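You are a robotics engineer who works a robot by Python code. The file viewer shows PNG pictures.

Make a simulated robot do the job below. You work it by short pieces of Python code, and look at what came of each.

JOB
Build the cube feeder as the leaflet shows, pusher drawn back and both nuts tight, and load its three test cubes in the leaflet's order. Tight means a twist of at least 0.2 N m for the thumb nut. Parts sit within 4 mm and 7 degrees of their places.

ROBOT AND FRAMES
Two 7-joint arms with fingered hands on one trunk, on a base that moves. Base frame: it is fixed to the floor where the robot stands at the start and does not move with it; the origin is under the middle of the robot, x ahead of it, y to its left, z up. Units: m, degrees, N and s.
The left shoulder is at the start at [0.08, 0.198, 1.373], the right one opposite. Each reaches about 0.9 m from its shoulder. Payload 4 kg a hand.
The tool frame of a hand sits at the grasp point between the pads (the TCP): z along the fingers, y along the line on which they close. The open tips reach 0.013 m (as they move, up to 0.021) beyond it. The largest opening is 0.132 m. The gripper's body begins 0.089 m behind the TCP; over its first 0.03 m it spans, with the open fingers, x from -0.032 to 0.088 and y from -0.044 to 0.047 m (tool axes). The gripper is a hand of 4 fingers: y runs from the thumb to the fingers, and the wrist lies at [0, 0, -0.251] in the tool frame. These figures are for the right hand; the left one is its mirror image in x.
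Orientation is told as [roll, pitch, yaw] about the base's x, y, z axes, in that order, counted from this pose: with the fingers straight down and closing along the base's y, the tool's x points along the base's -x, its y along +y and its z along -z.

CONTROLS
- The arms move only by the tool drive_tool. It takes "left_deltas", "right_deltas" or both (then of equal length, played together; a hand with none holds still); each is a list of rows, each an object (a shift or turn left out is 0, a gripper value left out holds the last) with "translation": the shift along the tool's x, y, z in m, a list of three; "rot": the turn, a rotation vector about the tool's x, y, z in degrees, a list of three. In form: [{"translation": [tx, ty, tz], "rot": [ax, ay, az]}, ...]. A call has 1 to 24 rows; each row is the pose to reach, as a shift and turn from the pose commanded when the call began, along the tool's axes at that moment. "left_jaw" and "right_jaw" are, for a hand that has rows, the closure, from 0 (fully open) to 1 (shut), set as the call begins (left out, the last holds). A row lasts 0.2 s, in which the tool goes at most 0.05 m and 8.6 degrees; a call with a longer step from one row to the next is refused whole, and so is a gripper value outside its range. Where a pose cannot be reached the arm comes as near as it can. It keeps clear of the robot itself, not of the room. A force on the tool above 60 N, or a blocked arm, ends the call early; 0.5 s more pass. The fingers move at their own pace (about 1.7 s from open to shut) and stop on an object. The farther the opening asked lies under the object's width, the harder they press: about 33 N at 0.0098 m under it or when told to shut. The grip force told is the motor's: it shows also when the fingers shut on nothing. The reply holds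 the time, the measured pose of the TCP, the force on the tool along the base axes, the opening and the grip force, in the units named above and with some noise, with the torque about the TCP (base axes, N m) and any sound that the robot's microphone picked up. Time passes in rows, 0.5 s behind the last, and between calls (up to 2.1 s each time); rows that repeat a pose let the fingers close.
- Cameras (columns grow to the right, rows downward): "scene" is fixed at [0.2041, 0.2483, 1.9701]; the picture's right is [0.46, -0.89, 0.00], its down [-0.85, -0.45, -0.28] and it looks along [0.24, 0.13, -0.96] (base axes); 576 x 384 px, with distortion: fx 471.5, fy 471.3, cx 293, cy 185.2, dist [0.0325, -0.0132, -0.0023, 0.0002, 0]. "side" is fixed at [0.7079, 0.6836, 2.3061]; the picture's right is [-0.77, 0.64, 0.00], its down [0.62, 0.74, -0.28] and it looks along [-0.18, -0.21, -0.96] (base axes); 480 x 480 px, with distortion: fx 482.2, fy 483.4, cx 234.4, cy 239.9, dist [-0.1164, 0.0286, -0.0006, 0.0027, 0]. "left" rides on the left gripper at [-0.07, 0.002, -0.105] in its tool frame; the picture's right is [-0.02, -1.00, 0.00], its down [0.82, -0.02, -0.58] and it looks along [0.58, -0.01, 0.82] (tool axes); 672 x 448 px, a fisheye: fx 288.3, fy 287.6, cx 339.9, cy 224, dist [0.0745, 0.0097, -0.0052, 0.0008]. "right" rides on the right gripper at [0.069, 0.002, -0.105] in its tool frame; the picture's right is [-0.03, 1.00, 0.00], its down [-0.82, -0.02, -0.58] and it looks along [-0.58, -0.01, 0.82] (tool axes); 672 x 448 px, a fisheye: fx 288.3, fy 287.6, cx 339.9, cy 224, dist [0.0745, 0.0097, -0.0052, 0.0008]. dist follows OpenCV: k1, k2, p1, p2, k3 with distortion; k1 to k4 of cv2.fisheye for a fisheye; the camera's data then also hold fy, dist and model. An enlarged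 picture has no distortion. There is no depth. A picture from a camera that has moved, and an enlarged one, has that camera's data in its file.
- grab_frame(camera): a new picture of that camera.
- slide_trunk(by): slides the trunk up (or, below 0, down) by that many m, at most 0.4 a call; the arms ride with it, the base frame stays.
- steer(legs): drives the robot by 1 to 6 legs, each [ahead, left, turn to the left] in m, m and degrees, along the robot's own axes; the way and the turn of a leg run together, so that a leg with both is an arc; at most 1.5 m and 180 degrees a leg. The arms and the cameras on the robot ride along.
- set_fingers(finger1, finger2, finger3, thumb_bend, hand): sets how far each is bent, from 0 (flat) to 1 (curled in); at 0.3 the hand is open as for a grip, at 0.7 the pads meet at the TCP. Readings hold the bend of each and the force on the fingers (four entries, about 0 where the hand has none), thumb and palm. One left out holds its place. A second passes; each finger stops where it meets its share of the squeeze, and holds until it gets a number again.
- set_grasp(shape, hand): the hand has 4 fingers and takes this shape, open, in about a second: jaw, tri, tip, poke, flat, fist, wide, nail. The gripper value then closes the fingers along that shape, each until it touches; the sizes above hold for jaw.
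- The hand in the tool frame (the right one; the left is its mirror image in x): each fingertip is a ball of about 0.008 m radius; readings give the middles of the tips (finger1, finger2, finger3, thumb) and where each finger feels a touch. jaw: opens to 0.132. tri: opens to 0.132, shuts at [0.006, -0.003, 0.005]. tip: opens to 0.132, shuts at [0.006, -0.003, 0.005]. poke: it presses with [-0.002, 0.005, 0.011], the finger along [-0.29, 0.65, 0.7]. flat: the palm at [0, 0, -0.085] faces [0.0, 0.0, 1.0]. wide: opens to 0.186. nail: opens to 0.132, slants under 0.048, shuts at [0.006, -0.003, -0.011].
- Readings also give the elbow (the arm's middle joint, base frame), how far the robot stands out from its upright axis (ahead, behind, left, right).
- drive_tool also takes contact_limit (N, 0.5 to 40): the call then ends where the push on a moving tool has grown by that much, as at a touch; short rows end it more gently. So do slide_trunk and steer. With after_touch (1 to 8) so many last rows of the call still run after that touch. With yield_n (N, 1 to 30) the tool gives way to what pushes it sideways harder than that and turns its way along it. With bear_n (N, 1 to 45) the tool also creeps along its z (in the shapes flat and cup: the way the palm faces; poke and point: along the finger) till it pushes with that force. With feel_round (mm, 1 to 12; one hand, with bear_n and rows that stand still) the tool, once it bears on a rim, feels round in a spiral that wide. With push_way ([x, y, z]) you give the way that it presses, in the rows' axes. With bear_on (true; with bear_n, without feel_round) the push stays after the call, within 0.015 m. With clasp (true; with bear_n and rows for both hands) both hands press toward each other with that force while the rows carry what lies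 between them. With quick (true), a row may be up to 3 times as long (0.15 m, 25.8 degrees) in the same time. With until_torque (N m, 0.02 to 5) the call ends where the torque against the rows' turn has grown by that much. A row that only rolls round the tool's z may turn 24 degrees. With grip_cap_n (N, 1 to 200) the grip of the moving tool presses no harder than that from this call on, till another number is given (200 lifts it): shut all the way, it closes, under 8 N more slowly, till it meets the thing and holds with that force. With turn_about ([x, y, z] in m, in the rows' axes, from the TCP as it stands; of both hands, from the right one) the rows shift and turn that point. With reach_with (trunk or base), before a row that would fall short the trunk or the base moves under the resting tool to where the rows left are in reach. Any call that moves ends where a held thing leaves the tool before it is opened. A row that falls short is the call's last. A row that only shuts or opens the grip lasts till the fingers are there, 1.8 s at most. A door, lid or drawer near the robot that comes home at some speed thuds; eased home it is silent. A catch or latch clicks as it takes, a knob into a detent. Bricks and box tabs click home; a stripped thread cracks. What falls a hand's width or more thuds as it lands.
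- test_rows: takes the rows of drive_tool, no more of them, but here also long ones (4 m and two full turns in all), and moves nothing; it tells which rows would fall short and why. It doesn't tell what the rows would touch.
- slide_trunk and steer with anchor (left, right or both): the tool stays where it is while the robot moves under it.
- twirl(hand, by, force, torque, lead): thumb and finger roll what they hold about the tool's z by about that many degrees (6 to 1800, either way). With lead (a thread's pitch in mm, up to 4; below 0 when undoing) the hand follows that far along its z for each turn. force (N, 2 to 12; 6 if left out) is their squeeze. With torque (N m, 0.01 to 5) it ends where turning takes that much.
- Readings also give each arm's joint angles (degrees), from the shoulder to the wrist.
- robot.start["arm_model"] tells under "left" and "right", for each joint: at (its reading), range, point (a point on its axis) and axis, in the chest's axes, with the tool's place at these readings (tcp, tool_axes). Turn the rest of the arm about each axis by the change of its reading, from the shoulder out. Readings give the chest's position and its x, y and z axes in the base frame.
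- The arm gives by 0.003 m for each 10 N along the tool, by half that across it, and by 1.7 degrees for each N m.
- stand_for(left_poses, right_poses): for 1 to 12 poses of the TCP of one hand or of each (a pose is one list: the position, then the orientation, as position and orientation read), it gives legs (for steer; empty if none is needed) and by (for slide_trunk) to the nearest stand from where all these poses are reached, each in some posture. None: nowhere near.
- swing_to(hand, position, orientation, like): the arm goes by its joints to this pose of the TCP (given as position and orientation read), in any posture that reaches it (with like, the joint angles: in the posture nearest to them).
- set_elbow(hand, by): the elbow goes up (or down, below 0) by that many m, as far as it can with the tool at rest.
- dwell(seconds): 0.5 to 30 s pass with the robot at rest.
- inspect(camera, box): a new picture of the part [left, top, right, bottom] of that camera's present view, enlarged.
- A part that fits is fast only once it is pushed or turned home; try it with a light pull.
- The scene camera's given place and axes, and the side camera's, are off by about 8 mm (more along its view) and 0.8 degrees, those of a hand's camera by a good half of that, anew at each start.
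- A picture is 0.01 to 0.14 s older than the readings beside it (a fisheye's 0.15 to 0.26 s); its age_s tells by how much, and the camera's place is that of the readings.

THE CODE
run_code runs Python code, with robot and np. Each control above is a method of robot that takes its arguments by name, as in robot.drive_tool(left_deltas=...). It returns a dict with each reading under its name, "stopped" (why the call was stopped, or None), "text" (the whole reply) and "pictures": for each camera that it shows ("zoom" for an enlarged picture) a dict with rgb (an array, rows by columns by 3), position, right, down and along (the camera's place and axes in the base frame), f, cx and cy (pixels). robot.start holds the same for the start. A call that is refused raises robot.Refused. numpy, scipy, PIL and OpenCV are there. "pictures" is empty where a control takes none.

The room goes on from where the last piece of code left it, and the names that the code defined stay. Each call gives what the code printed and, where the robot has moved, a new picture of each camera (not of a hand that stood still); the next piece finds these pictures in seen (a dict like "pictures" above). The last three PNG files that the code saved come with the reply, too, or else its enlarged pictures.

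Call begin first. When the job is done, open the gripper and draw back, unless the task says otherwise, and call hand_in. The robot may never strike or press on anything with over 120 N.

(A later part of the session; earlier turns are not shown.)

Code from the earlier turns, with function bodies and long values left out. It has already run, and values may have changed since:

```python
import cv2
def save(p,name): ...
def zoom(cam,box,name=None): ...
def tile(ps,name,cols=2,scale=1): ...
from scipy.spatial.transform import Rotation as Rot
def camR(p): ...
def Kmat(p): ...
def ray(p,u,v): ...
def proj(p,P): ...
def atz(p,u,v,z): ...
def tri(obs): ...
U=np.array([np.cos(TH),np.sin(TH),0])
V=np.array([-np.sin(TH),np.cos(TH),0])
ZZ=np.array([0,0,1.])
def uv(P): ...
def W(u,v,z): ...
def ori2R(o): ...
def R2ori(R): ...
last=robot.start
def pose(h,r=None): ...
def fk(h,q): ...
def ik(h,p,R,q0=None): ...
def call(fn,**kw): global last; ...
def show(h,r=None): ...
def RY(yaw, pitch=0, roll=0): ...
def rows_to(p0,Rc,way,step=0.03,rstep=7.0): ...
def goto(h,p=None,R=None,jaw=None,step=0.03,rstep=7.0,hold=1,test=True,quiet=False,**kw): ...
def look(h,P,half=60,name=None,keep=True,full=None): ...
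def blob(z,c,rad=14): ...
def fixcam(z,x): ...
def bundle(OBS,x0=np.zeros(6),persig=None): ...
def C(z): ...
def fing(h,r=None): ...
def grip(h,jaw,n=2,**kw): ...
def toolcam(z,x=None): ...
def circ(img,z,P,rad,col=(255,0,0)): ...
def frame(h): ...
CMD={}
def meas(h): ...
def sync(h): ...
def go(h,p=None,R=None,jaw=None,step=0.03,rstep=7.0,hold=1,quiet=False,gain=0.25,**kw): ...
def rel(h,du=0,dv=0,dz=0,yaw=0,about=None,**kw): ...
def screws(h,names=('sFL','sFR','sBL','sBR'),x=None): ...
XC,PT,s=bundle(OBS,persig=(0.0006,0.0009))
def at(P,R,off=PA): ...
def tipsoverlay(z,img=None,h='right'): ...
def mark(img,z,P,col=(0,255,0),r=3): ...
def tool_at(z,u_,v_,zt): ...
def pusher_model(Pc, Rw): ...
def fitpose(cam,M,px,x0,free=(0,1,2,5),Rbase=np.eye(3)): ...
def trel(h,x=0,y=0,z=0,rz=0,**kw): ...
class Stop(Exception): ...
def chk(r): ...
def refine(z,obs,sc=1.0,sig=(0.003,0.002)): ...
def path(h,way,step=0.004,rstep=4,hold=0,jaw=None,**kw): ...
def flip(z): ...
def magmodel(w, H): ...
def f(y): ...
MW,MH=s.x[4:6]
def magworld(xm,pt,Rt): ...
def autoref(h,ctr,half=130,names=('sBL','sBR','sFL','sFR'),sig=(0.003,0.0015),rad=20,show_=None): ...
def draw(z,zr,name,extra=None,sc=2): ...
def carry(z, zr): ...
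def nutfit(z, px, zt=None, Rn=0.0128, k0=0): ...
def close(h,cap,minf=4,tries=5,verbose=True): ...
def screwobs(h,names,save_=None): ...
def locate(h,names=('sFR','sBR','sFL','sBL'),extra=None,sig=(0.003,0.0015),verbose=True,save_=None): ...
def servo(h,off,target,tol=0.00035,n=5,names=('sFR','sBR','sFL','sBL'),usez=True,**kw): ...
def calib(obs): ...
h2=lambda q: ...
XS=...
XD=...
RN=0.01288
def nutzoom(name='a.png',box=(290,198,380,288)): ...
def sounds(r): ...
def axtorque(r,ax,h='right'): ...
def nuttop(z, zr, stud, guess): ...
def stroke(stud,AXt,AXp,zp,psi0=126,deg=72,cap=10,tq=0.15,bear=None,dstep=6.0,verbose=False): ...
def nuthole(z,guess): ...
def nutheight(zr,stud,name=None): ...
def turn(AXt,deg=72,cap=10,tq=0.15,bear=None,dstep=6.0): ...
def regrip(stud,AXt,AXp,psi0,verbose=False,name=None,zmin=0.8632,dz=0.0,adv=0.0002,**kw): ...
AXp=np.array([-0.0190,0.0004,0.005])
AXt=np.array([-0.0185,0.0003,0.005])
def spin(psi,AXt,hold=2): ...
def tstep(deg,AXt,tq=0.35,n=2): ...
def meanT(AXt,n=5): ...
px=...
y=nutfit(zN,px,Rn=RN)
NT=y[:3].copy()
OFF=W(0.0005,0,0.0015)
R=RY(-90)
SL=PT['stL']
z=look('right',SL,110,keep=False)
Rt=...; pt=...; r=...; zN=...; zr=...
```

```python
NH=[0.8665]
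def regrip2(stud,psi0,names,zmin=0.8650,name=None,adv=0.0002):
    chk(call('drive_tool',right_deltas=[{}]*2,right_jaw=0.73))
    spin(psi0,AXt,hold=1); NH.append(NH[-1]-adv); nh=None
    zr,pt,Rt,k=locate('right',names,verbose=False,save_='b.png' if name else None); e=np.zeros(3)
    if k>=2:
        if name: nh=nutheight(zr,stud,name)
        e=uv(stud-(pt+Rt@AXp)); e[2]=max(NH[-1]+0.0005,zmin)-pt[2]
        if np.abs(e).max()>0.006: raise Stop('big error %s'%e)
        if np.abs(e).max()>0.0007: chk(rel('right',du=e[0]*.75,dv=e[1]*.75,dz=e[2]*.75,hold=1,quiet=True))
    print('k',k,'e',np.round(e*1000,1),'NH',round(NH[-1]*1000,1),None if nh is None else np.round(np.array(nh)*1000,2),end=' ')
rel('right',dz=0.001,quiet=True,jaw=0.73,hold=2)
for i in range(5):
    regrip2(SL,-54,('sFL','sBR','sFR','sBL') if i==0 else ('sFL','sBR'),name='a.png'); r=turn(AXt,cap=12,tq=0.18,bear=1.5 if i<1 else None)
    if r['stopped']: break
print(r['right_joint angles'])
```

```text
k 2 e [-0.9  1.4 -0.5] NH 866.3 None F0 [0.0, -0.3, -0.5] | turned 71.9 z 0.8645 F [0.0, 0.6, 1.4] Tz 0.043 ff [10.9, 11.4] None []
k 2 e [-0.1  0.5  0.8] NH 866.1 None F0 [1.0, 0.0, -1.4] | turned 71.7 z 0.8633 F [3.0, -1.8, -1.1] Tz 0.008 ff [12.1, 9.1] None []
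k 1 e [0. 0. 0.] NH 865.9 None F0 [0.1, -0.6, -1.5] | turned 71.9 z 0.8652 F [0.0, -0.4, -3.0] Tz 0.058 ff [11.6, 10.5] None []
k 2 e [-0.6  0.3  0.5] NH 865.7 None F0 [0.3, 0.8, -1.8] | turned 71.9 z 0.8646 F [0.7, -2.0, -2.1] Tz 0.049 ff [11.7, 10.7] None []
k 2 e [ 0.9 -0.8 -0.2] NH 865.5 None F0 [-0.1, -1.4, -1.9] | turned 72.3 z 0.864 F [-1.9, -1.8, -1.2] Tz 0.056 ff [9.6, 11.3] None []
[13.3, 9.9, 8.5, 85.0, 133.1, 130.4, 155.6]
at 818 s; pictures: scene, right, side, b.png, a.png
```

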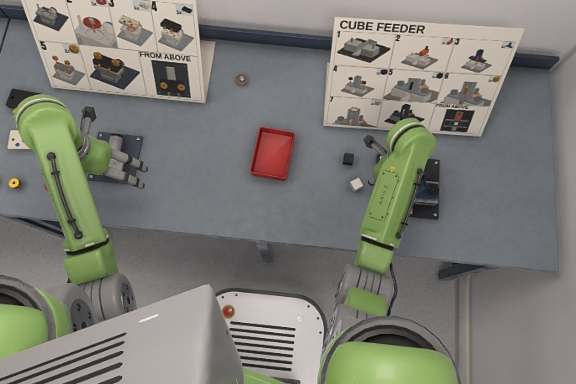

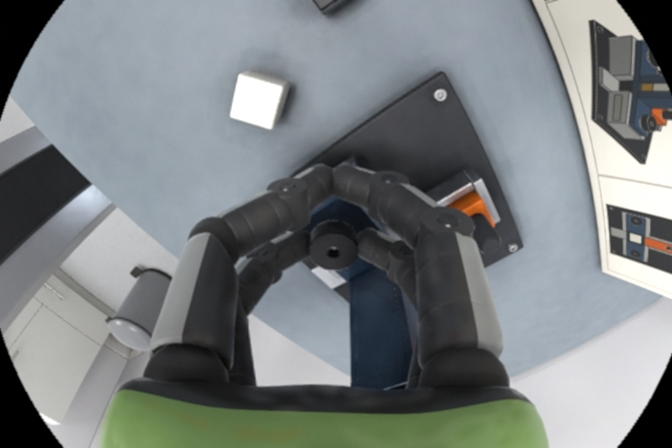

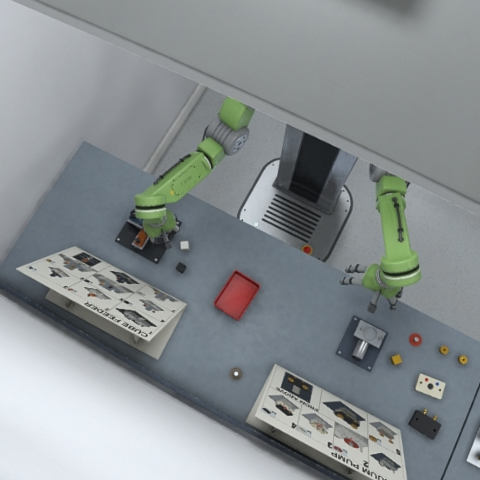

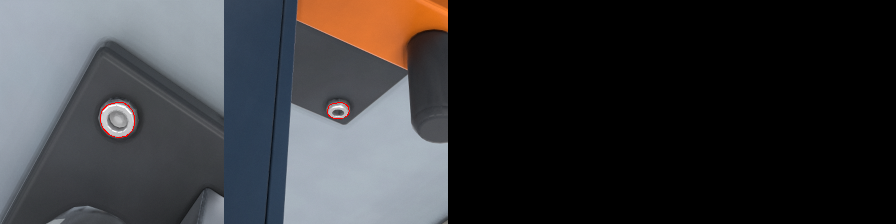

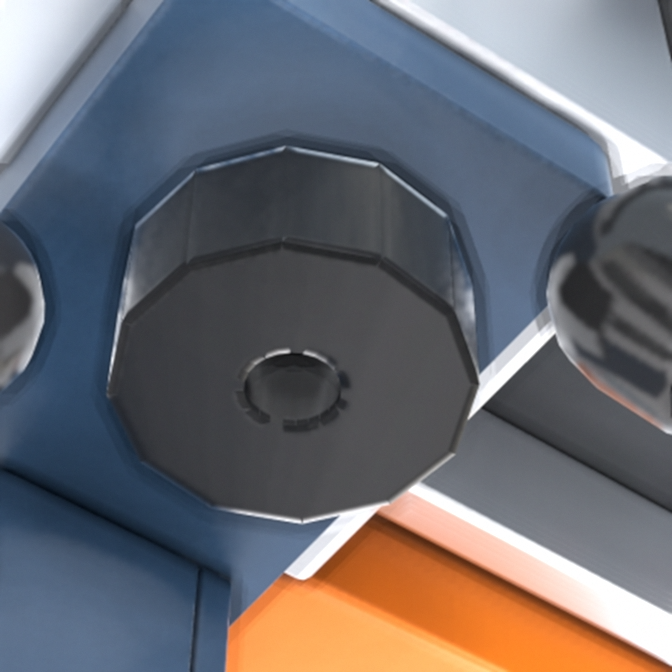

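```python
KEEP=[]
def nutheight(zr,stud,name=None):
    P=np.array([stud[0],stud[1],NH[-1]]); z=look('right',P-OFF,45,name,keep=False); KEEP.append(carry(z,zr)); return None
Ts=[]
for i in range(11):
    regrip2(SL,-54,('sFL','sBR'),name='a.png' if i in (0,10) else None); r=turn(AXt,cap=12,tq=0.18); Ts.append(axtorque(r,AXt))
    if r['stopped'] or (len(Ts)>1 and min(Ts[-2:])>0.1): break
tile(KEEP,'a.png')
```

```text
k 1 e [0. 0. 0.] NH 865.3 None F0 [-1.4, -0.8, -0.8] | turned 72.1 z 0.8644 F [-1.1, -1.2, -2.8] Tz 0.025 ff [10.3, 11.1] None []
k 2 e [-0.7  0.2 -0.2] NH 865.1 None F0 [-1.4, 0.2, -0.7] | turned 71.9 z 0.8648 F [-1.8, -1.4, -0.7] Tz -0.004 ff [9.5, 11.5] None []
k 1 e [0. 0. 0.] NH 864.9 None F0 [1.3, -0.5, -0.7] | turned 71.9 z 0.8632 F [0.7, 0.4, -3.6] Tz 0.009 ff [10.3, 9.6] None []
k 2 e [-0.1  0.6 -0.9] NH 864.7 None F0 [-0.8, 1.0, -1.4] | turned 72.0 z 0.8633 F [-1.8, 0.9, -1.5] Tz 0.016 ff [8.7, 11.6] None []
k 1 e [0. 0. 0.] NH 864.5 None F0 [0.2, 0.5, -1.4] | turned 72.0 z 0.8628 F [-2.7, -4.2, -3.6] Tz 0.07 ff [9.7, 10.9] None []
k 2 e [-0.6  0.6 -0.2] NH 864.3 None F0 [0.1, 0.3, -1.4] | turned 72.1 z 0.8633 F [-1.5, -2.0, -1.1] Tz 0.028 ff [9.7, 10.3] None []
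k 2 e [-0.7 -0.1 -0.3] NH 864.1 None F0 [0.7, 0.0, -1.3] | turned 72.4 z 0.8628 F [-0.5, 2.8, -3.4] Tz 0.041 ff [10.3, 11.0] None []
k 1 e [0. 0. 0.] NH 863.9 None F0 [0.5, 0.4, -2.4] | turned 72.1 z 0.8634 F [2.2, 1.4, -1.1] Tz 0.037 ff [11.8, 9.5] None []
k 2 e [-0.6  0.3  1. ] NH 863.7 None F0 [-0.1, 1.4, -1.3] | turned 71.8 z 0.8638 F [-0.9, 3.1, -2.7] Tz 0.039 ff [9.4, 10.2] None []
k 2 e [-0.2  0.  -1.5] NH 863.5 None F0 [0.0, 1.1, -0.9] | turned 71.8 z 0.8629 F [0.7, 1.5, -3.4] Tz 0.064 ff [10.6, 10.1] None []
k 2 e [-0.7 -0.1 -0.9] NH 863.3 None F0 [0.1, 0.4, -1.7] | turned 71.8 z 0.8636 F [2.9, 2.1, -1.0] Tz -0.013 ff [12.0, 10.4] None []
at 937 s; pictures: scene, right, side, b.png, a.png
```

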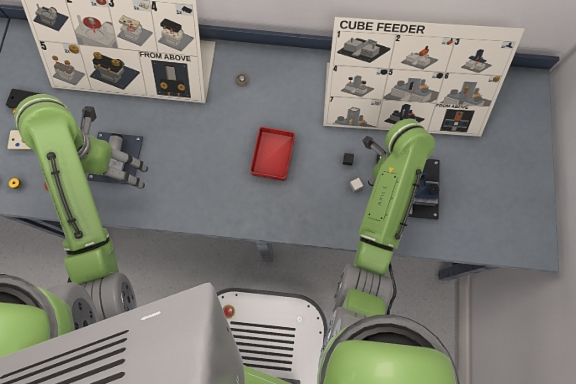

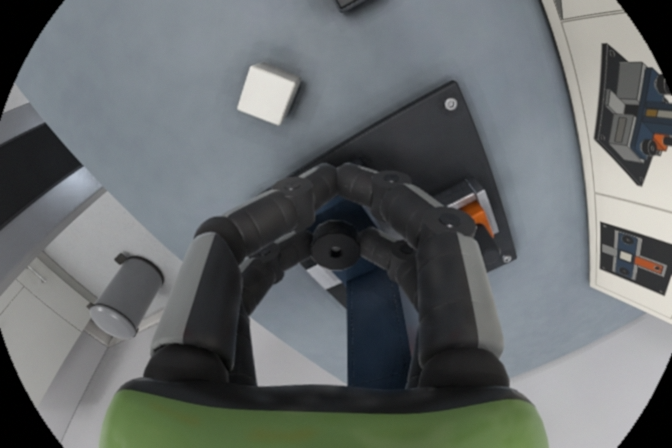

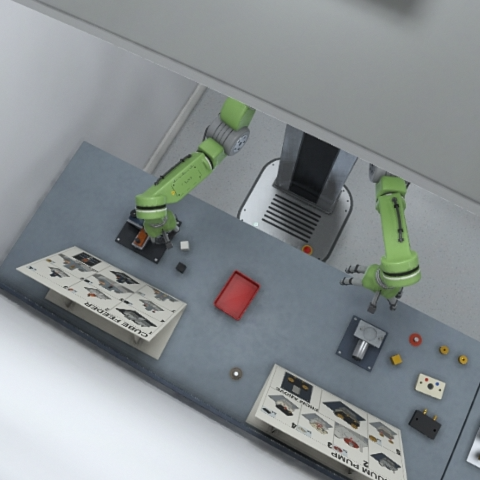

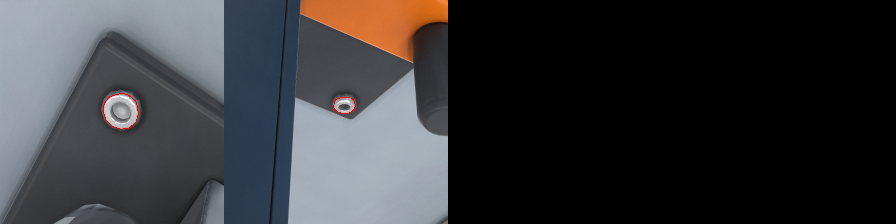

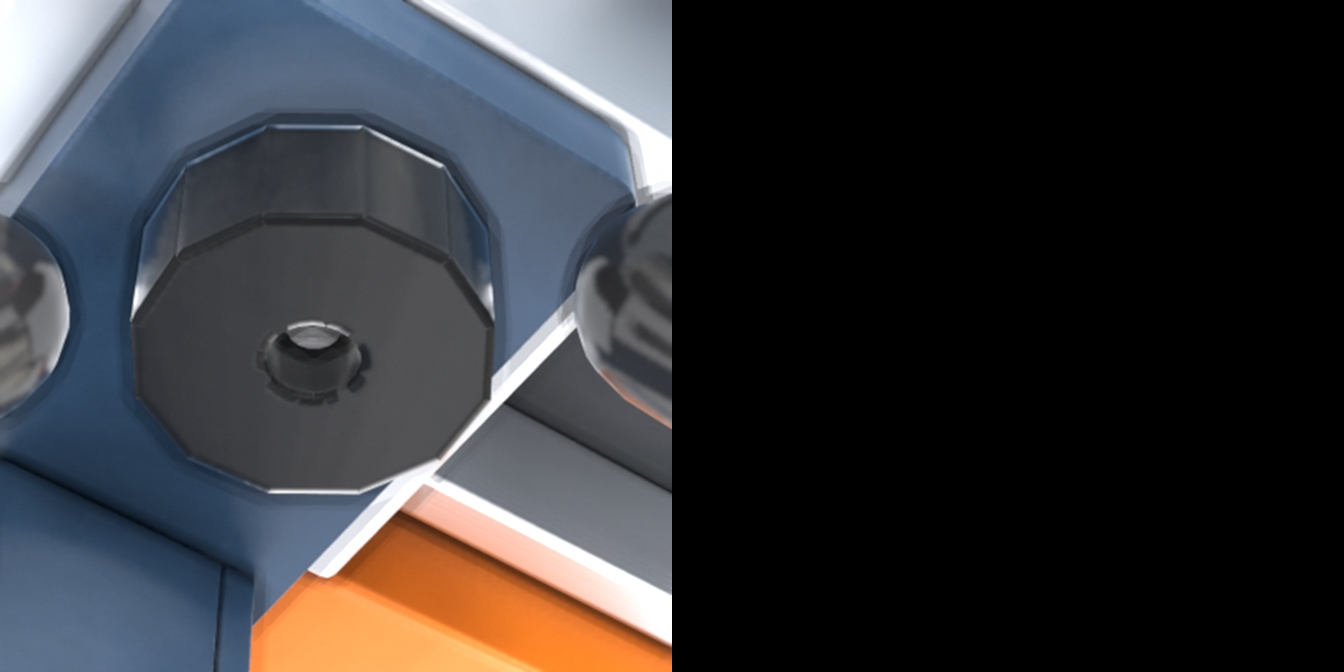

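```python
zz=KEEP[-1]; o,d=ray(zz,313,361); t=((SL-o)[:2]@d[:2])/(d[:2]@d[:2]); Q=o+t*d; print('nut top',Q[2],np.linalg.norm((Q-SL)[:2]))
Ts=[]
for i in range(10):
    regrip2(SL,-54,('sFL','sBR')); r=turn(AXt,cap=14,tq=0.18); Ts.append(axtorque(r,AXt))
    if r['stopped'] or Ts[-1]>0.125 or (len(Ts)>1 and min(Ts[-2:])>0.09): break
print(r.get('right_touch'))
chk(call('drive_tool',right_deltas=[{}]*2,right_jaw=0.70)); sync('right')
rel('right',dz=0.001,quiet=True); spin(-90,AXt)
zr,pt,Rt,k=locate('right',save_='b.png'); print('stud in tool',Rt.T@(SL-pt))
zN=nutzoom()
```

```text
nut top 0.8642533495673588 9.544506822613845e-05
k 1 e [0. 0. 0.] NH 863.1 None F0 [0.5, 1.9, -0.8] | turned 71.8 z 0.8619 F [0.3, -1.7, -1.7] Tz 0.037 ff [10.1, 9.3] None []
k 1 e [0. 0. 0.] NH 862.9 None F0 [0.7, 1.6, -1.0] | turned 71.6 z 0.8613 F [1.6, 1.3, -4.0] Tz 0.047 ff [11.8, 10.7] None []
k 1 e [0. 0. 0.] NH 862.7 None F0 [-1.2, -0.1, -1.8] | turned 71.7 z 0.8623 F [0.8, 4.6, -2.6] Tz 0.045 ff [12.4, 11.7] None []
k 1 e [0. 0. 0.] NH 862.5 None F0 [-0.4, 1.0, -0.9] | turned 72.0 z 0.8622 F [-0.1, 1.1, -2.2] Tz 0.037 ff [13.2, 13.0] None []
k 1 e [0. 0. 0.] NH 862.3 None F0 [0.1, -0.2, -2.3] | turned 71.4 z 0.8634 F [0.2, 0.7, -2.5] Tz 0.129 ff [12.3, 12.0] None []
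[None, [-0.0192, 0.0132, 0.0044], [-0.0175, -0.0119, 0.0046], None]
 locate ['sFR', 'sBL'] shift [0.6 0.  2.5] res 1.9 tool [ 0.6195 -0.0285  0.8657] [  0.05  -0.18 -90.34]
stud in tool [-0.0181  0.0023  0.0057]
at 1000 s; pictures: scene, right, side, b.png, a.png
```

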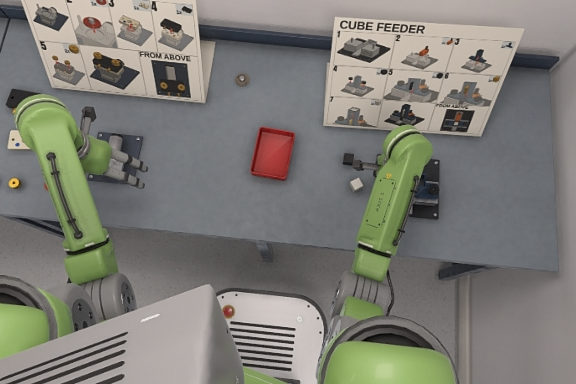

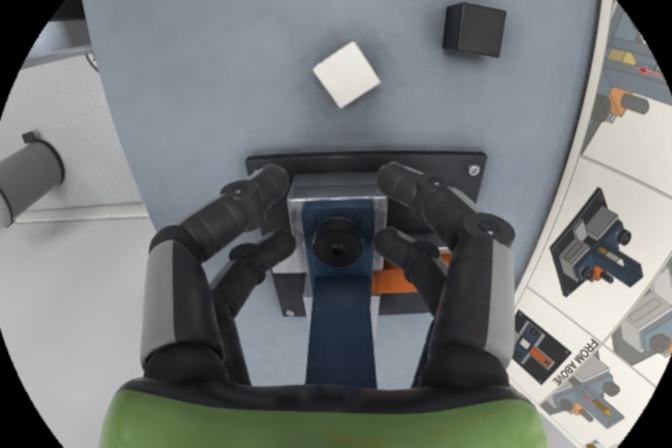

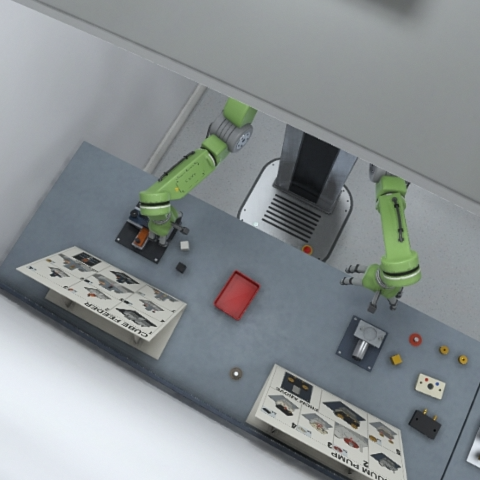

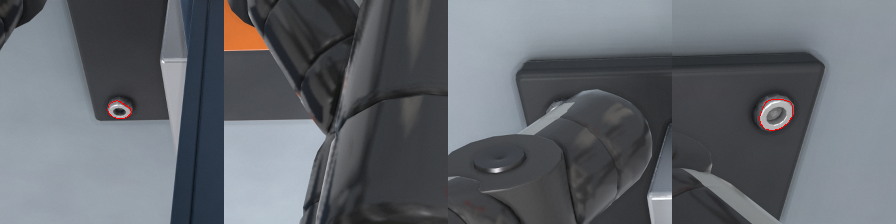

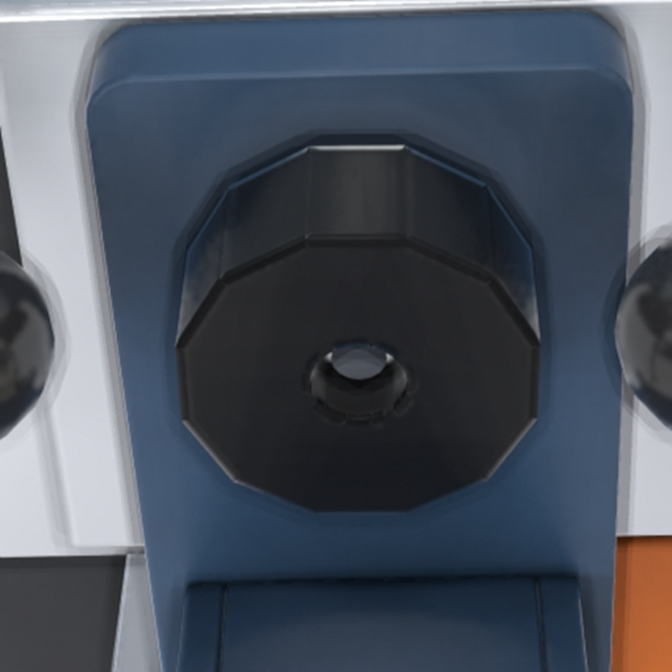

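```python
px=[(306,235),(406,234),(494,273),(541,344),(537,416),(489,477),(409,512),(315,512),(235,480),(181,419),(177,347),(220,277)]
y=nutfit(zN,px,Rn=RN); print('nut top',uv(pt+Rt@y[:3]))
chk(trel('right',y[0]+0.0188,y[1]-0.0004,0,hold=2))
psi_f=R2ori(CMD['right'][1])[2]-21.5-np.degrees(y[3])+30
spin(psi_f,AXt)
zr,pt,Rt,k=locate('right'); print('stud in tool',Rt.T@(SL-pt))
r=close('right',33); show('right'); Z0=nutzoom('a.png')
for i in range(20):
    r,T=tstep(3,AXt,tq=0.3)
    if T>0.26: T=meanT(AXt,4)
    if T>0.285 or r['stopped']: break
print(r.get('right_touch')); zN=nutzoom('b.png')
```

```text
nut xy [-19.1907   1.8074] z 3.315699928652235 ang 0.5169078137633767 rms 1.02
nut top [ 0.6212 -0.0477  0.8624]
right uvz [ 0.6233 -0.0274  0.8634] ori [0.0, -0.2, -68.8] F [0.0, 0.4, 0.0] M [0.04, 0.05, 0.0] w 0.0393 g 0.0 stop None
 locate ['sBR', 'sFL'] shift [0.1 1.1 0.6] res 3.5 tool [ 0.6125 -0.0309  0.8647] [ -0.    -0.31 -60.81]
stud in tool [-0.0182  0.0004  0.0048]
  shape tip w 0.0022 g 33.4 bend [0.71, 0.65, 0.65, 0.7] ff [0.1, 28.7, 28.2, 0.0, 0.0, 0.1] tips [[0.0178, 0.007, 0.0057], [-0.0173, 0.017, 0.0051], [-0.0177, -0.0169, 0.0041], [0.0181, -0.0017, 0.0044]]
  touch [None, [-0.0178, 0.0131, 0.005], [-0.0179, -0.0128, 0.0033], None]
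right uvz [ 0.6124 -0.031   0.8636] ori [0.0, 0.0, -39.1] F [0.0, 0.3, -2.0] M [0.0, 0.01, 0.02] w 0.0022 g 33.4 stop None
psi -63.6 T 0.105 F [1.8, -1.9, -2.0] ff [29.7, 29.7] None []
psi -66.2 T 0.177 F [0.9, 0.1, -0.3] ff [30.7, 29.3] None []
psi -69.4 T 0.186 F [0.7, -1.2, -1.0] ff [30.5, 29.6] None []
psi -72.3 T 0.143 F [1.6, -1.3, -1.6] ff [30.6, 29.6] None []
psi -75.2 T 0.186 F [0.6, -0.4, -0.4] ff [30.7, 29.7] None []
psi -78.6 T 0.152 F [2.6, -1.2, -3.5] ff [30.5, 29.5] None []
psi -81.2 T 0.208 F [1.9, -2.9, -4.0] ff [30.6, 29.8] None []
psi -84.2 T 0.17 F [0.1, -1.3, -0.7] ff [29.9, 30.9] None []
psi -87.4 T 0.193 F [-0.9, -3.6, -1.5] ff [29.6, 31.5] None []
psi -90.2 T 0.226 F [-2.0, -0.2, -0.9] ff [30.1, 31.7] None []
psi -93.3 T 0.241 F [-1.0, -0.6, -0.9] ff [30.6, 31.2] None []
psi -96.5 T 0.259 F [-2.0, -0.7, -2.9] ff [30.2, 31.6] None []
psi -99.4 T 0.229 F [-2.7, 0.0, -2.8] ff [29.5, 32.4] None []
psi -102.5 T 0.253 F [-2.7, -1.1, -2.9] ff [30.1, 33.1] None []
psi -105.2 T 0.285 F [-3.0, 0.2, -2.4] ff [30.5, 33.2] None []
T [0.297 0.245 0.204 0.228] mean 0.243
psi -108.5 T 0.229 F [-3.1, -1.4, -1.7] ff [30.3, 33.9] None []
psi -111.2 T 0.277 F [-2.5, -2.4, -1.8] ff [30.8, 33.5] None []
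T [0.267 0.273 0.281 0.303] mean 0.281
psi -114.2 T 0.315 F [0.8, 0.2, -1.4] ff [32.4, 31.9] None []
T [0.267 0.292 0.331 0.277] mean 0.292
[None, [-0.0193, 0.0133, 0.0062], [-0.0179, -0.0127, 0.0036], None]
at 1030 s; pictures: scene, right, side, a.png, b.png
```

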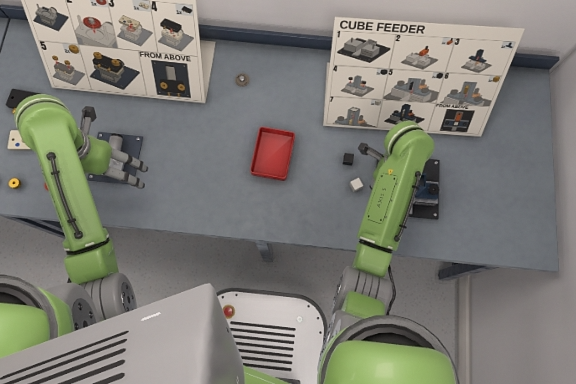

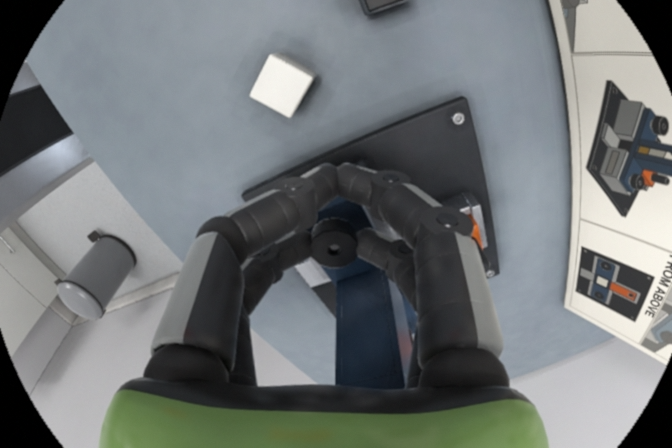

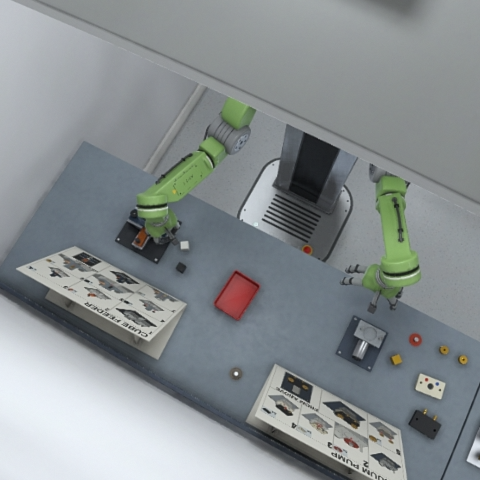

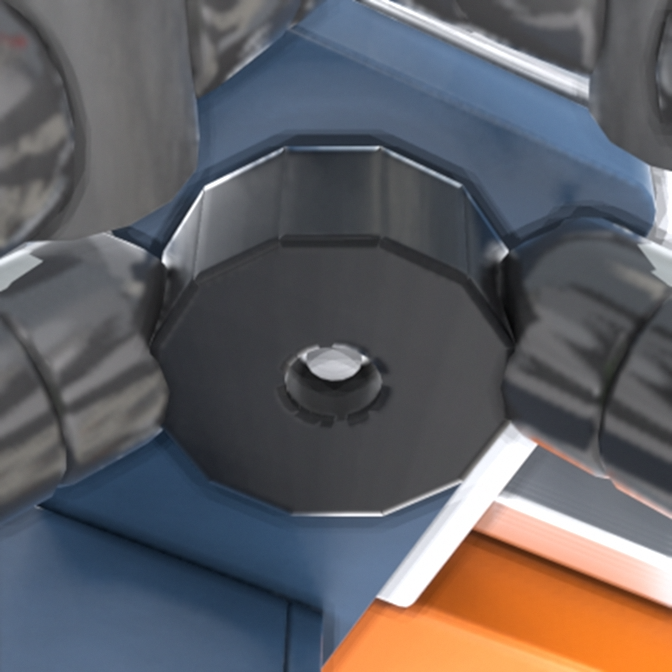

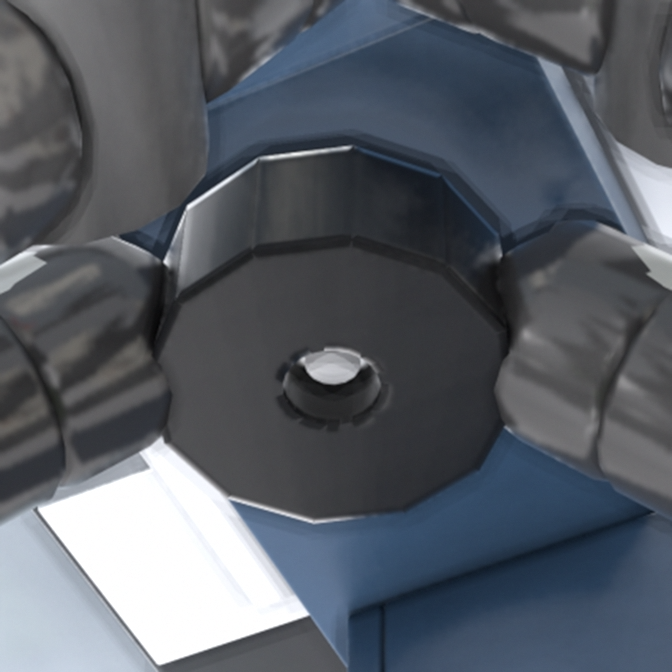

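```python
chk(call('drive_tool',right_deltas=[{}]*3,right_jaw=0.68)); sync('right'); meanT(AXt,4)
spin(-90,AXt); chk(rel('right',dz=0.09,step=0.012,quiet=True))
chk(go('right',W(0.62,-0.02,0.96),RY(0),jaw=0.3,quiet=True))
chk(go('right',W(0.60,-0.02,0.955),RY(0),hold=3))
zr,pt,Rt,k=locate('right',save_='c.png')
cb=carry(look('right',W(0.70,0.065,0.815),35,keep=False),zr); cw=carry(look('right',W(0.622,0.037,0.815),35,keep=False),zr); tile([cb,cw],'a.png')
sC=fixcam(zoom('scene',[310,140,406,204]),XS); dC=fixcam(zoom('side',[140,215,220,295]),XD); tile([cv2.resize(np.asarray(sC['rgb']),None,fx=2,fy=2,interpolation=cv2.INTER_CUBIC)[:,200:800],cv2.resize(np.asarray(dC['rgb']),None,fx=2,fy=2,interpolation=cv2.INTER_CUBIC)[100:868,200:800]],'b.png')
```

```text
T [ 0.021  0.007  0.017 -0.016] mean 0.007
right uvz [ 0.6009 -0.0194  0.9555] ori [0.0, 0.0, 21.6] F [-0.3, -0.3, 0.3] M [-0.02, 0.04, -0.02] w 0.0891 g 0.0 stop None
 locate ['sFR', 'sFL', 'sBL'] shift [-0.7 -1.4  0.9] res 0.5 tool [ 0.6004 -0.0203  0.9556] [-0.08  0.02  0.1 ]
at 1041 s; pictures: scene, right, side, c.png, a.png, b.png
```

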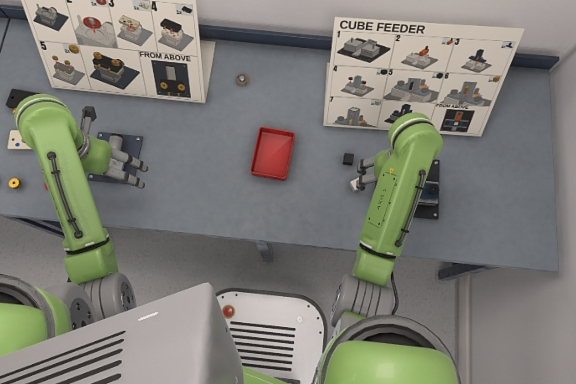

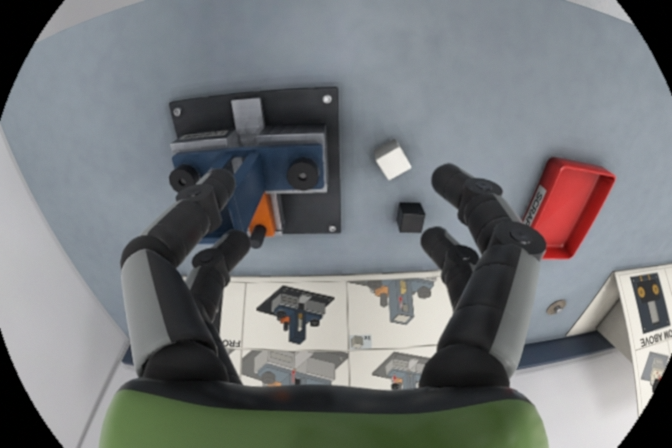

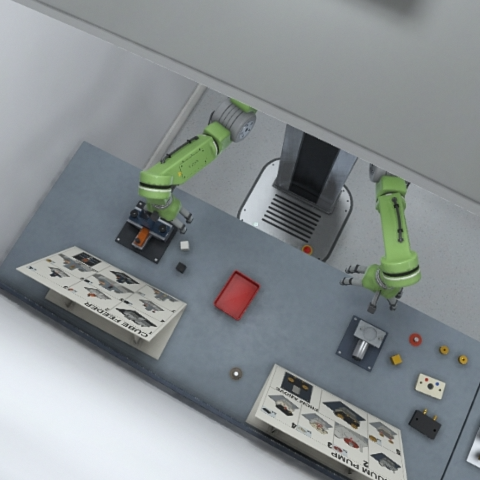

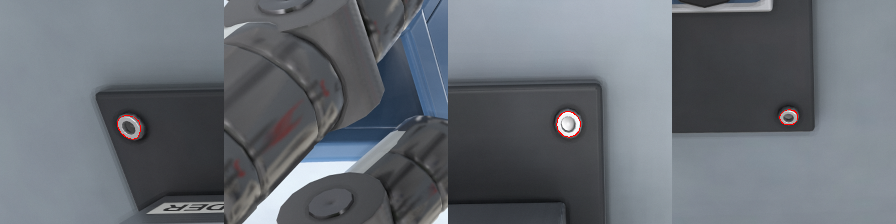

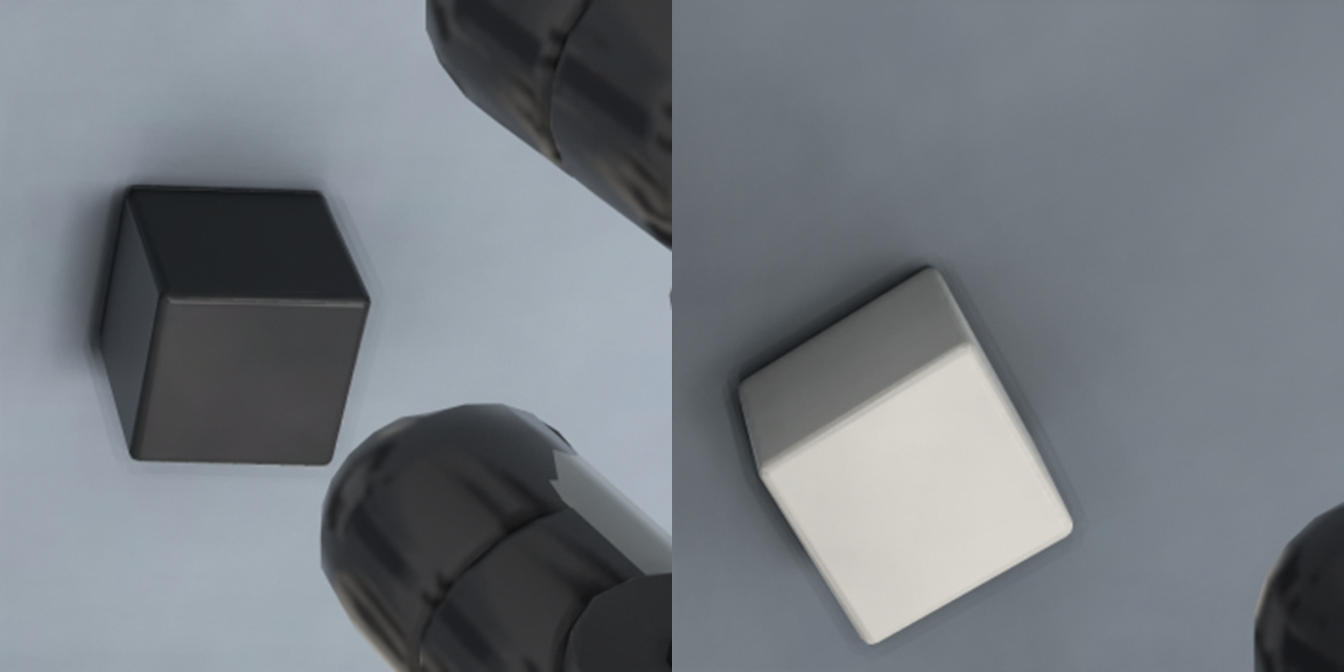

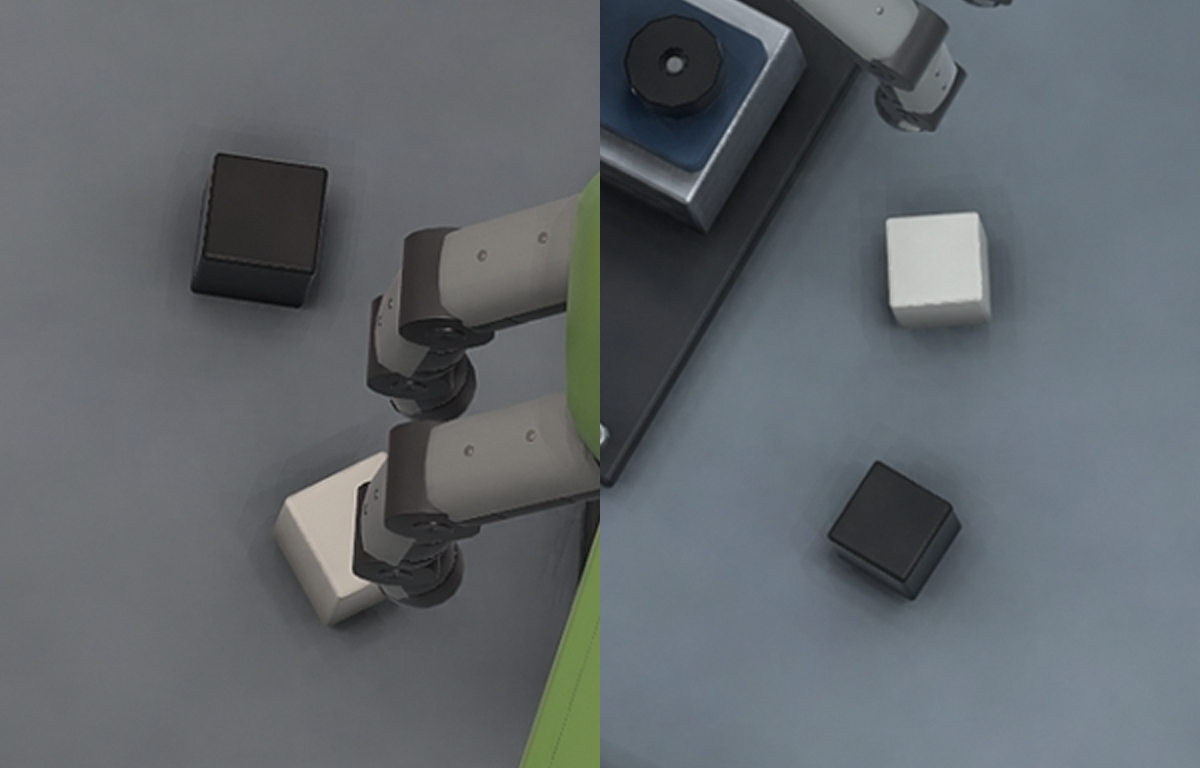

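```python
def diag(q):
    q=[np.r_[p,1.] for p in q]; x=np.cross(np.cross(q[0],q[2]),np.cross(q[1],q[3])); return x[:2]/x[2]
hb=[(163,297),(372,299),(333,466),(129,461)]
sb_=[h2((x+200,y)) for x,y in [(216,153),(329,168),(317,274),(204,257)]]
db_=[h2((x-400,y+100)) for x,y in [(877,460),(953,505),(903,583),(827,536)]]
P,e=tri([(cb,*diag(hb)),(sC,*diag(sb_)),(dC,*diag(db_))]); print(uv(P),e)
P2,e=tri([(sC,*diag(sb_)),(dC,*diag(db_))]); print(uv(P2),e)
Q=np.array([atz(cb,*q,P[2]) for q in hb]); print([np.linalg.norm(Q[i]-Q[(i+1)%4]) for i in range(4)])
hw=[(760-672,470),(971-672,342),(1077-672,530),(871-672,647)]; dw_=[h2((x-400,y+100)) for x,y in [(885,216),(978,211),(982,301),(889,307)]]
Pw,e=tri([(cw,*diag(hw)),(dC,*diag(dw_))]); print(uv(Pw),e)
Qw=np.array([atz(cw,*q,Pw[2]) for q in hw]); print([np.linalg.norm(Qw[i]-Qw[(i+1)%4]) for i in range(4)])
def sqang(Q):
    d=np.roll(Q,-1,0)-Q; return np.degrees(np.angle(np.mean(np.exp(4j*np.arctan2(d@V,d@U)))))/4
print(sqang(Q),sqang(Qw))
BLK=P.copy(); WHT=Pw.copy(); aB=sqang(Q); aW=sqang(Qw)
R=RY(aB)
t=robot.test_rows(right_deltas=rows_to(*CMD['right'],[(at(BLK+ZZ*0.08,R),R),(at(BLK-ZZ*0.007,R),R)]))['text']; print(t[:200])
```

```text
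[0.6953 0.0554 0.8245] [7.474921571266556e-05, 0.00015146441349845114, 9.190701015241337e-05]
[0.6953 0.0554 0.8248] [0.00010278306578585542, 0.00010278306578590813]
[np.float64(0.023828843265344717), np.float64(0.023877571033760106), np.float64(0.02444322851130611), np.float64(0.02343489273281482)]
[0.6285 0.0305 0.8249] [0.00010639772631822456, 0.00010639772631837855]
[np.float64(0.02387744422153599), np.float64(0.023913583734831417), np.float64(0.023968878195518562), np.float64(0.023864269658919402)]
-2.6286138617992134 32.693570186903344
every row is in reach
right fingertips at the last pose, as now bent (base frame): [[0.61, 0.358, 0.817], [0.644, 0.369, 0.816], [0.679, 0.267, 0.818], [0.645, 0.255, 0.817]]
at 1041 s; pictures: scene, side
```

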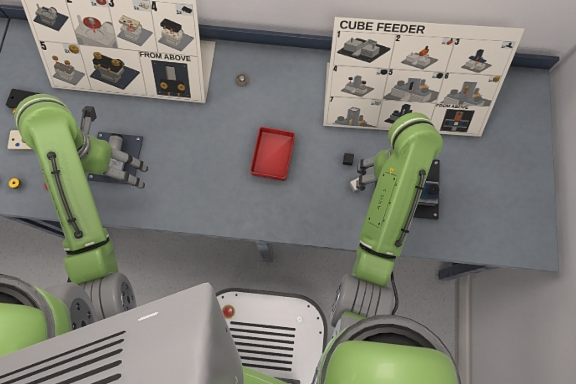

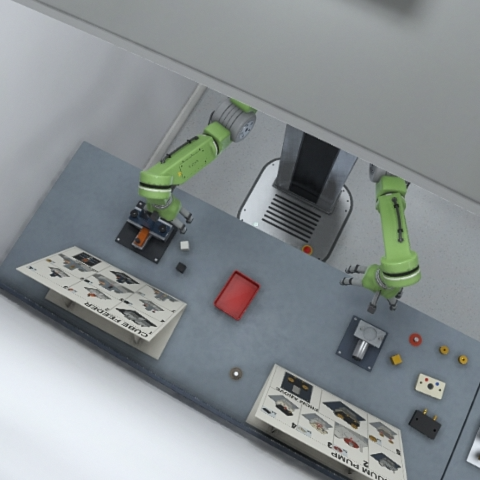

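```python
OFF=W(-0.0003,-0.0007,0.001)
CA=np.array([0.018,0.0,-0.0005])
R=RY(aB)
chk(go('right',at(BLK-OFF+ZZ*0.11,R,CA),R,jaw=0.66,quiet=True))
chk(go('right',at(BLK-OFF+ZZ*0.022,R,CA),R,step=0.02,hold=3))
def cubezoom(name='a.png'):
    z=dict(zoom('right',(272,115,392,235),name)); z['hand']='right'; return z
zc=cubezoom(); fing('right')
```

```text
right uvz [0.713  0.0568 0.8452] ori [-0.2, -0.1, 18.8] F [-0.1, -0.3, -0.7] M [0.01, -0.01, -0.01] w 0.0442 g 0.2 stop None
  shape tip w 0.0442 g 0.2 bend [0.56, 0.56, 0.56, 0.56] ff [0.0, 0.0, 0.0, 0.0, 0.0, 0.1] tips [[0.0177, 0.03, 0.005], [-0.0188, 0.03, 0.0063], [-0.0181, -0.0298, 0.0045], [0.0179, -0.0304, 0.0047]]
at 1044 s; pictures: scene, right, side, a.png
```

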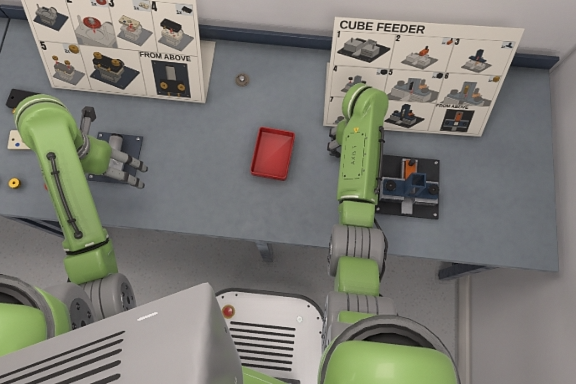

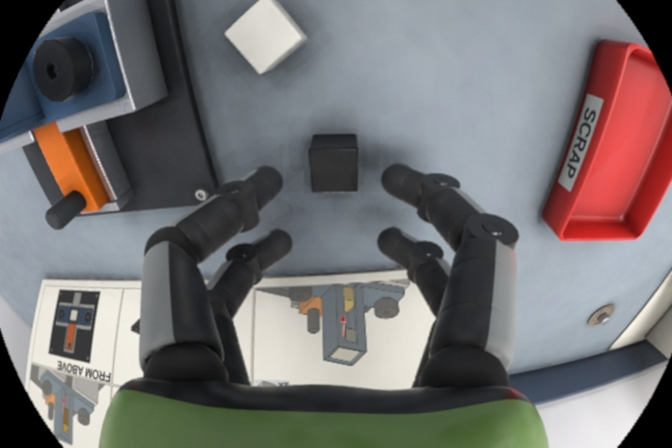

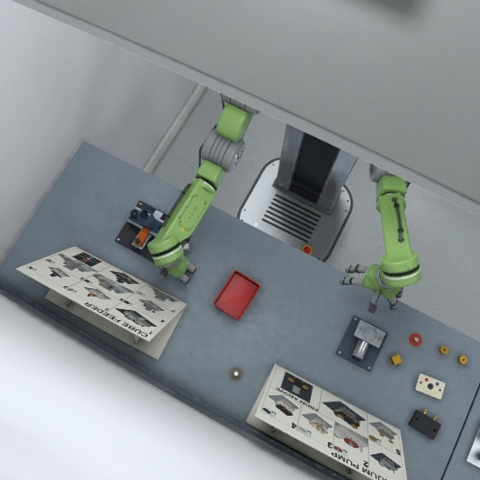

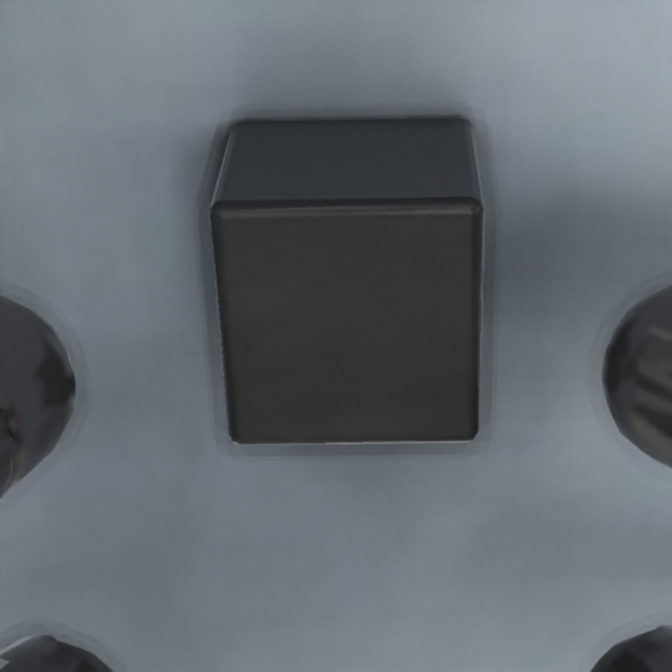

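```python
CH=0.01195
CM=np.array([[CH,-CH,0],[CH,CH,0],[-CH,CH,0],[-CH,-CH,0],[CH,-CH,2*CH],[CH,CH,2*CH]])
x=fitpose(toolcam(zc),CM,[(209,206),(485,202),(479,442),(229,445),(230,121),(472,117)],[0.018,0,0.02,0,0,0])
chk(trel('right',x[0]-CA[0],x[1]-0.0002,x[2]-CA[2],x[5],step=0.008,hold=3))
close('right',12)
chk(rel('right',dz=0.010,step=0.004,hold=4)); fing('right')
zc=cubezoom()
```

```text
fit mm [15.5136  0.644  21.589 ] deg [0.     0.     0.3459] rms 1.16
right uvz [0.7179 0.0558 0.8254] ori [-0.3, 0.0, 18.2] F [-0.6, 0.2, 1.3] M [0.01, 0.03, 0.0] w 0.0442 g 0.1 stop None
  shape tip w 0.0114 g 12.7 bend [0.64, 0.72, 0.71, 0.64] ff [11.1, 0.1, 0.0, 0.1, 11.0, 0.0] tips [[0.0183, 0.0177, 0.0046], [-0.0176, 0.0043, 0.0033], [-0.0178, -0.0074, 0.005], [0.0181, -0.0165, 0.0044]]
  touch [[0.0182, 0.0133, 0.005], None, None, [0.0185, -0.0118, 0.0046]]
right uvz [0.7169 0.0556 0.8344] ori [-0.2, 0.0, 18.2] F [0.6, 0.0, -0.2] M [0.0, 0.03, -0.02] w 0.0114 g 12.1 stop None
  shape tip w 0.0114 g 12.1 bend [0.64, 0.72, 0.71, 0.64] ff [11.0, 0.0, 0.1, 0.0, 11.0, 0.0] tips [[0.0183, 0.0177, 0.0046], [-0.0176, 0.0043, 0.0033], [-0.0178, -0.0074, 0.005], [0.0181, -0.0165, 0.0044]]
at 1050 s; pictures: scene, right, side, a.png
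```

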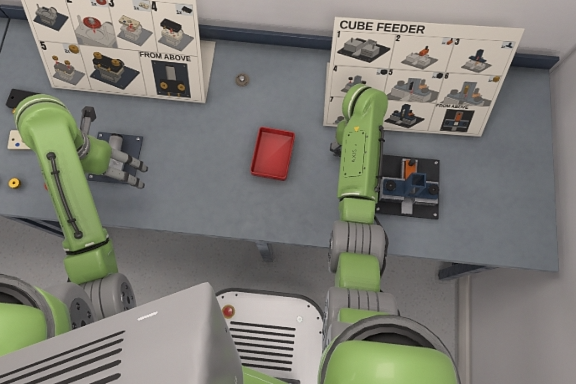

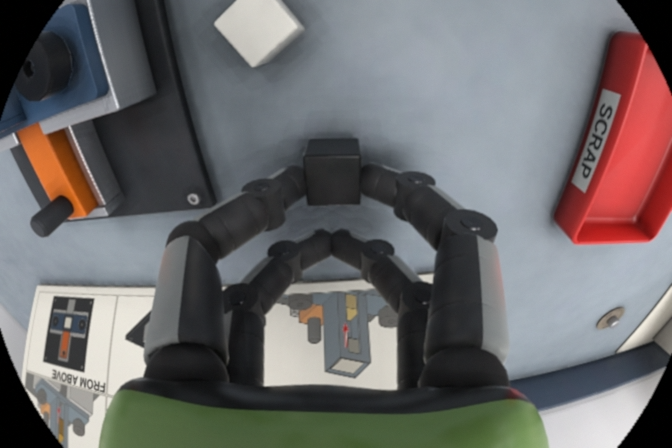

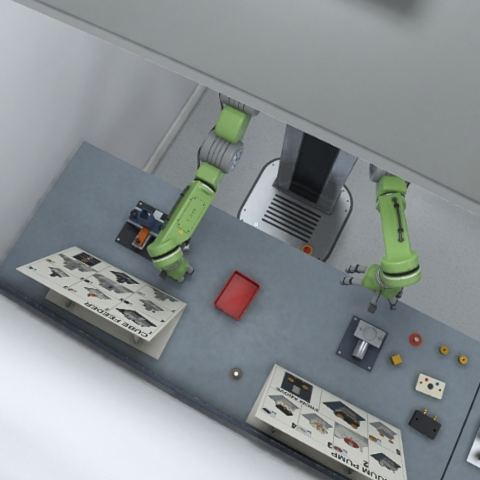

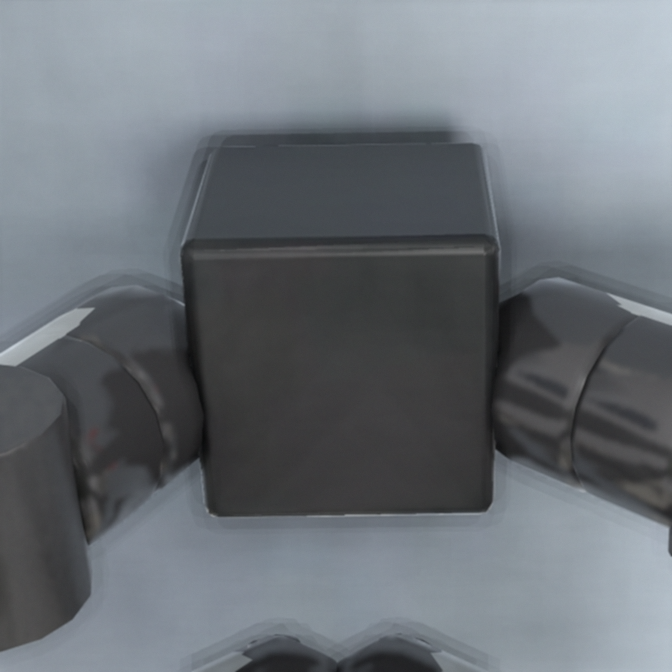

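```python
xc=fitpose(toolcam(zc),CM,[(180,246),(500,241),(492,514),(206,517),(210,146),(483,142)],[0.018,0,0.0,0,0,0],free=range(6))
TUBE=W(0.6221,-0.0983,0.923)
def cubebot(xc): return xc[:3]+Rot.from_rotvec(xc[3:],degrees=True).as_matrix()@[0,0,2*CH]
CB=cubebot(xc)
chk(rel('right',du=-0.04,dz=0.14,step=0.015,quiet=True))
R=RY(-0.07+xc[5])
chk(go('right',at(TUBE-OFF+ZZ*0.025,R,CB),R,step=0.015,hold=3)); fing('right')
zr,pt,Rt,k=locate('right',save_='b.png'); print('cube bottom',uv(pt+Rt@CB))
zt_=carry(look('right',TUBE+ZZ*0.01,70,keep=False),zr)
sq=np.array([TUBE+W(a*MW,b*MW,0) for a,b in ((-1,-1),(-1,1),(1,1),(1,-1))])
draw(zt_,zt_,'a.png',sq,sc=1.5)
```

```text
fit mm [19.7795  0.7387  1.7308] deg [ 0.1183 -0.836   0.4055] rms 0.82
right uvz [ 0.6423 -0.0969  0.9739] ori [-0.1, 0.2, 21.4] F [-0.7, 0.1, -0.5] M [-0.01, 0.02, -0.01] w 0.0114 g 11.7 stop None
  shape tip w 0.0114 g 11.7 bend [0.64, 0.72, 0.71, 0.64] ff [11.1, 0.1, 0.0, 0.1, 11.1, 0.0] tips [[0.0183, 0.0177, 0.0046], [-0.0176, 0.0043, 0.0033], [-0.0178, -0.0074, 0.005], [0.0181, -0.0165, 0.0044]]
 locate ['sFR', 'sFL'] shift [-2.5  0.6 -0.9] res 0.9 tool [ 0.6411 -0.0972  0.9718] [-0.06  0.13 -0.08]
cube bottom [ 0.6216 -0.0965  0.9462]
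at 1055 s; pictures: scene, right, side, b.png, a.png
```

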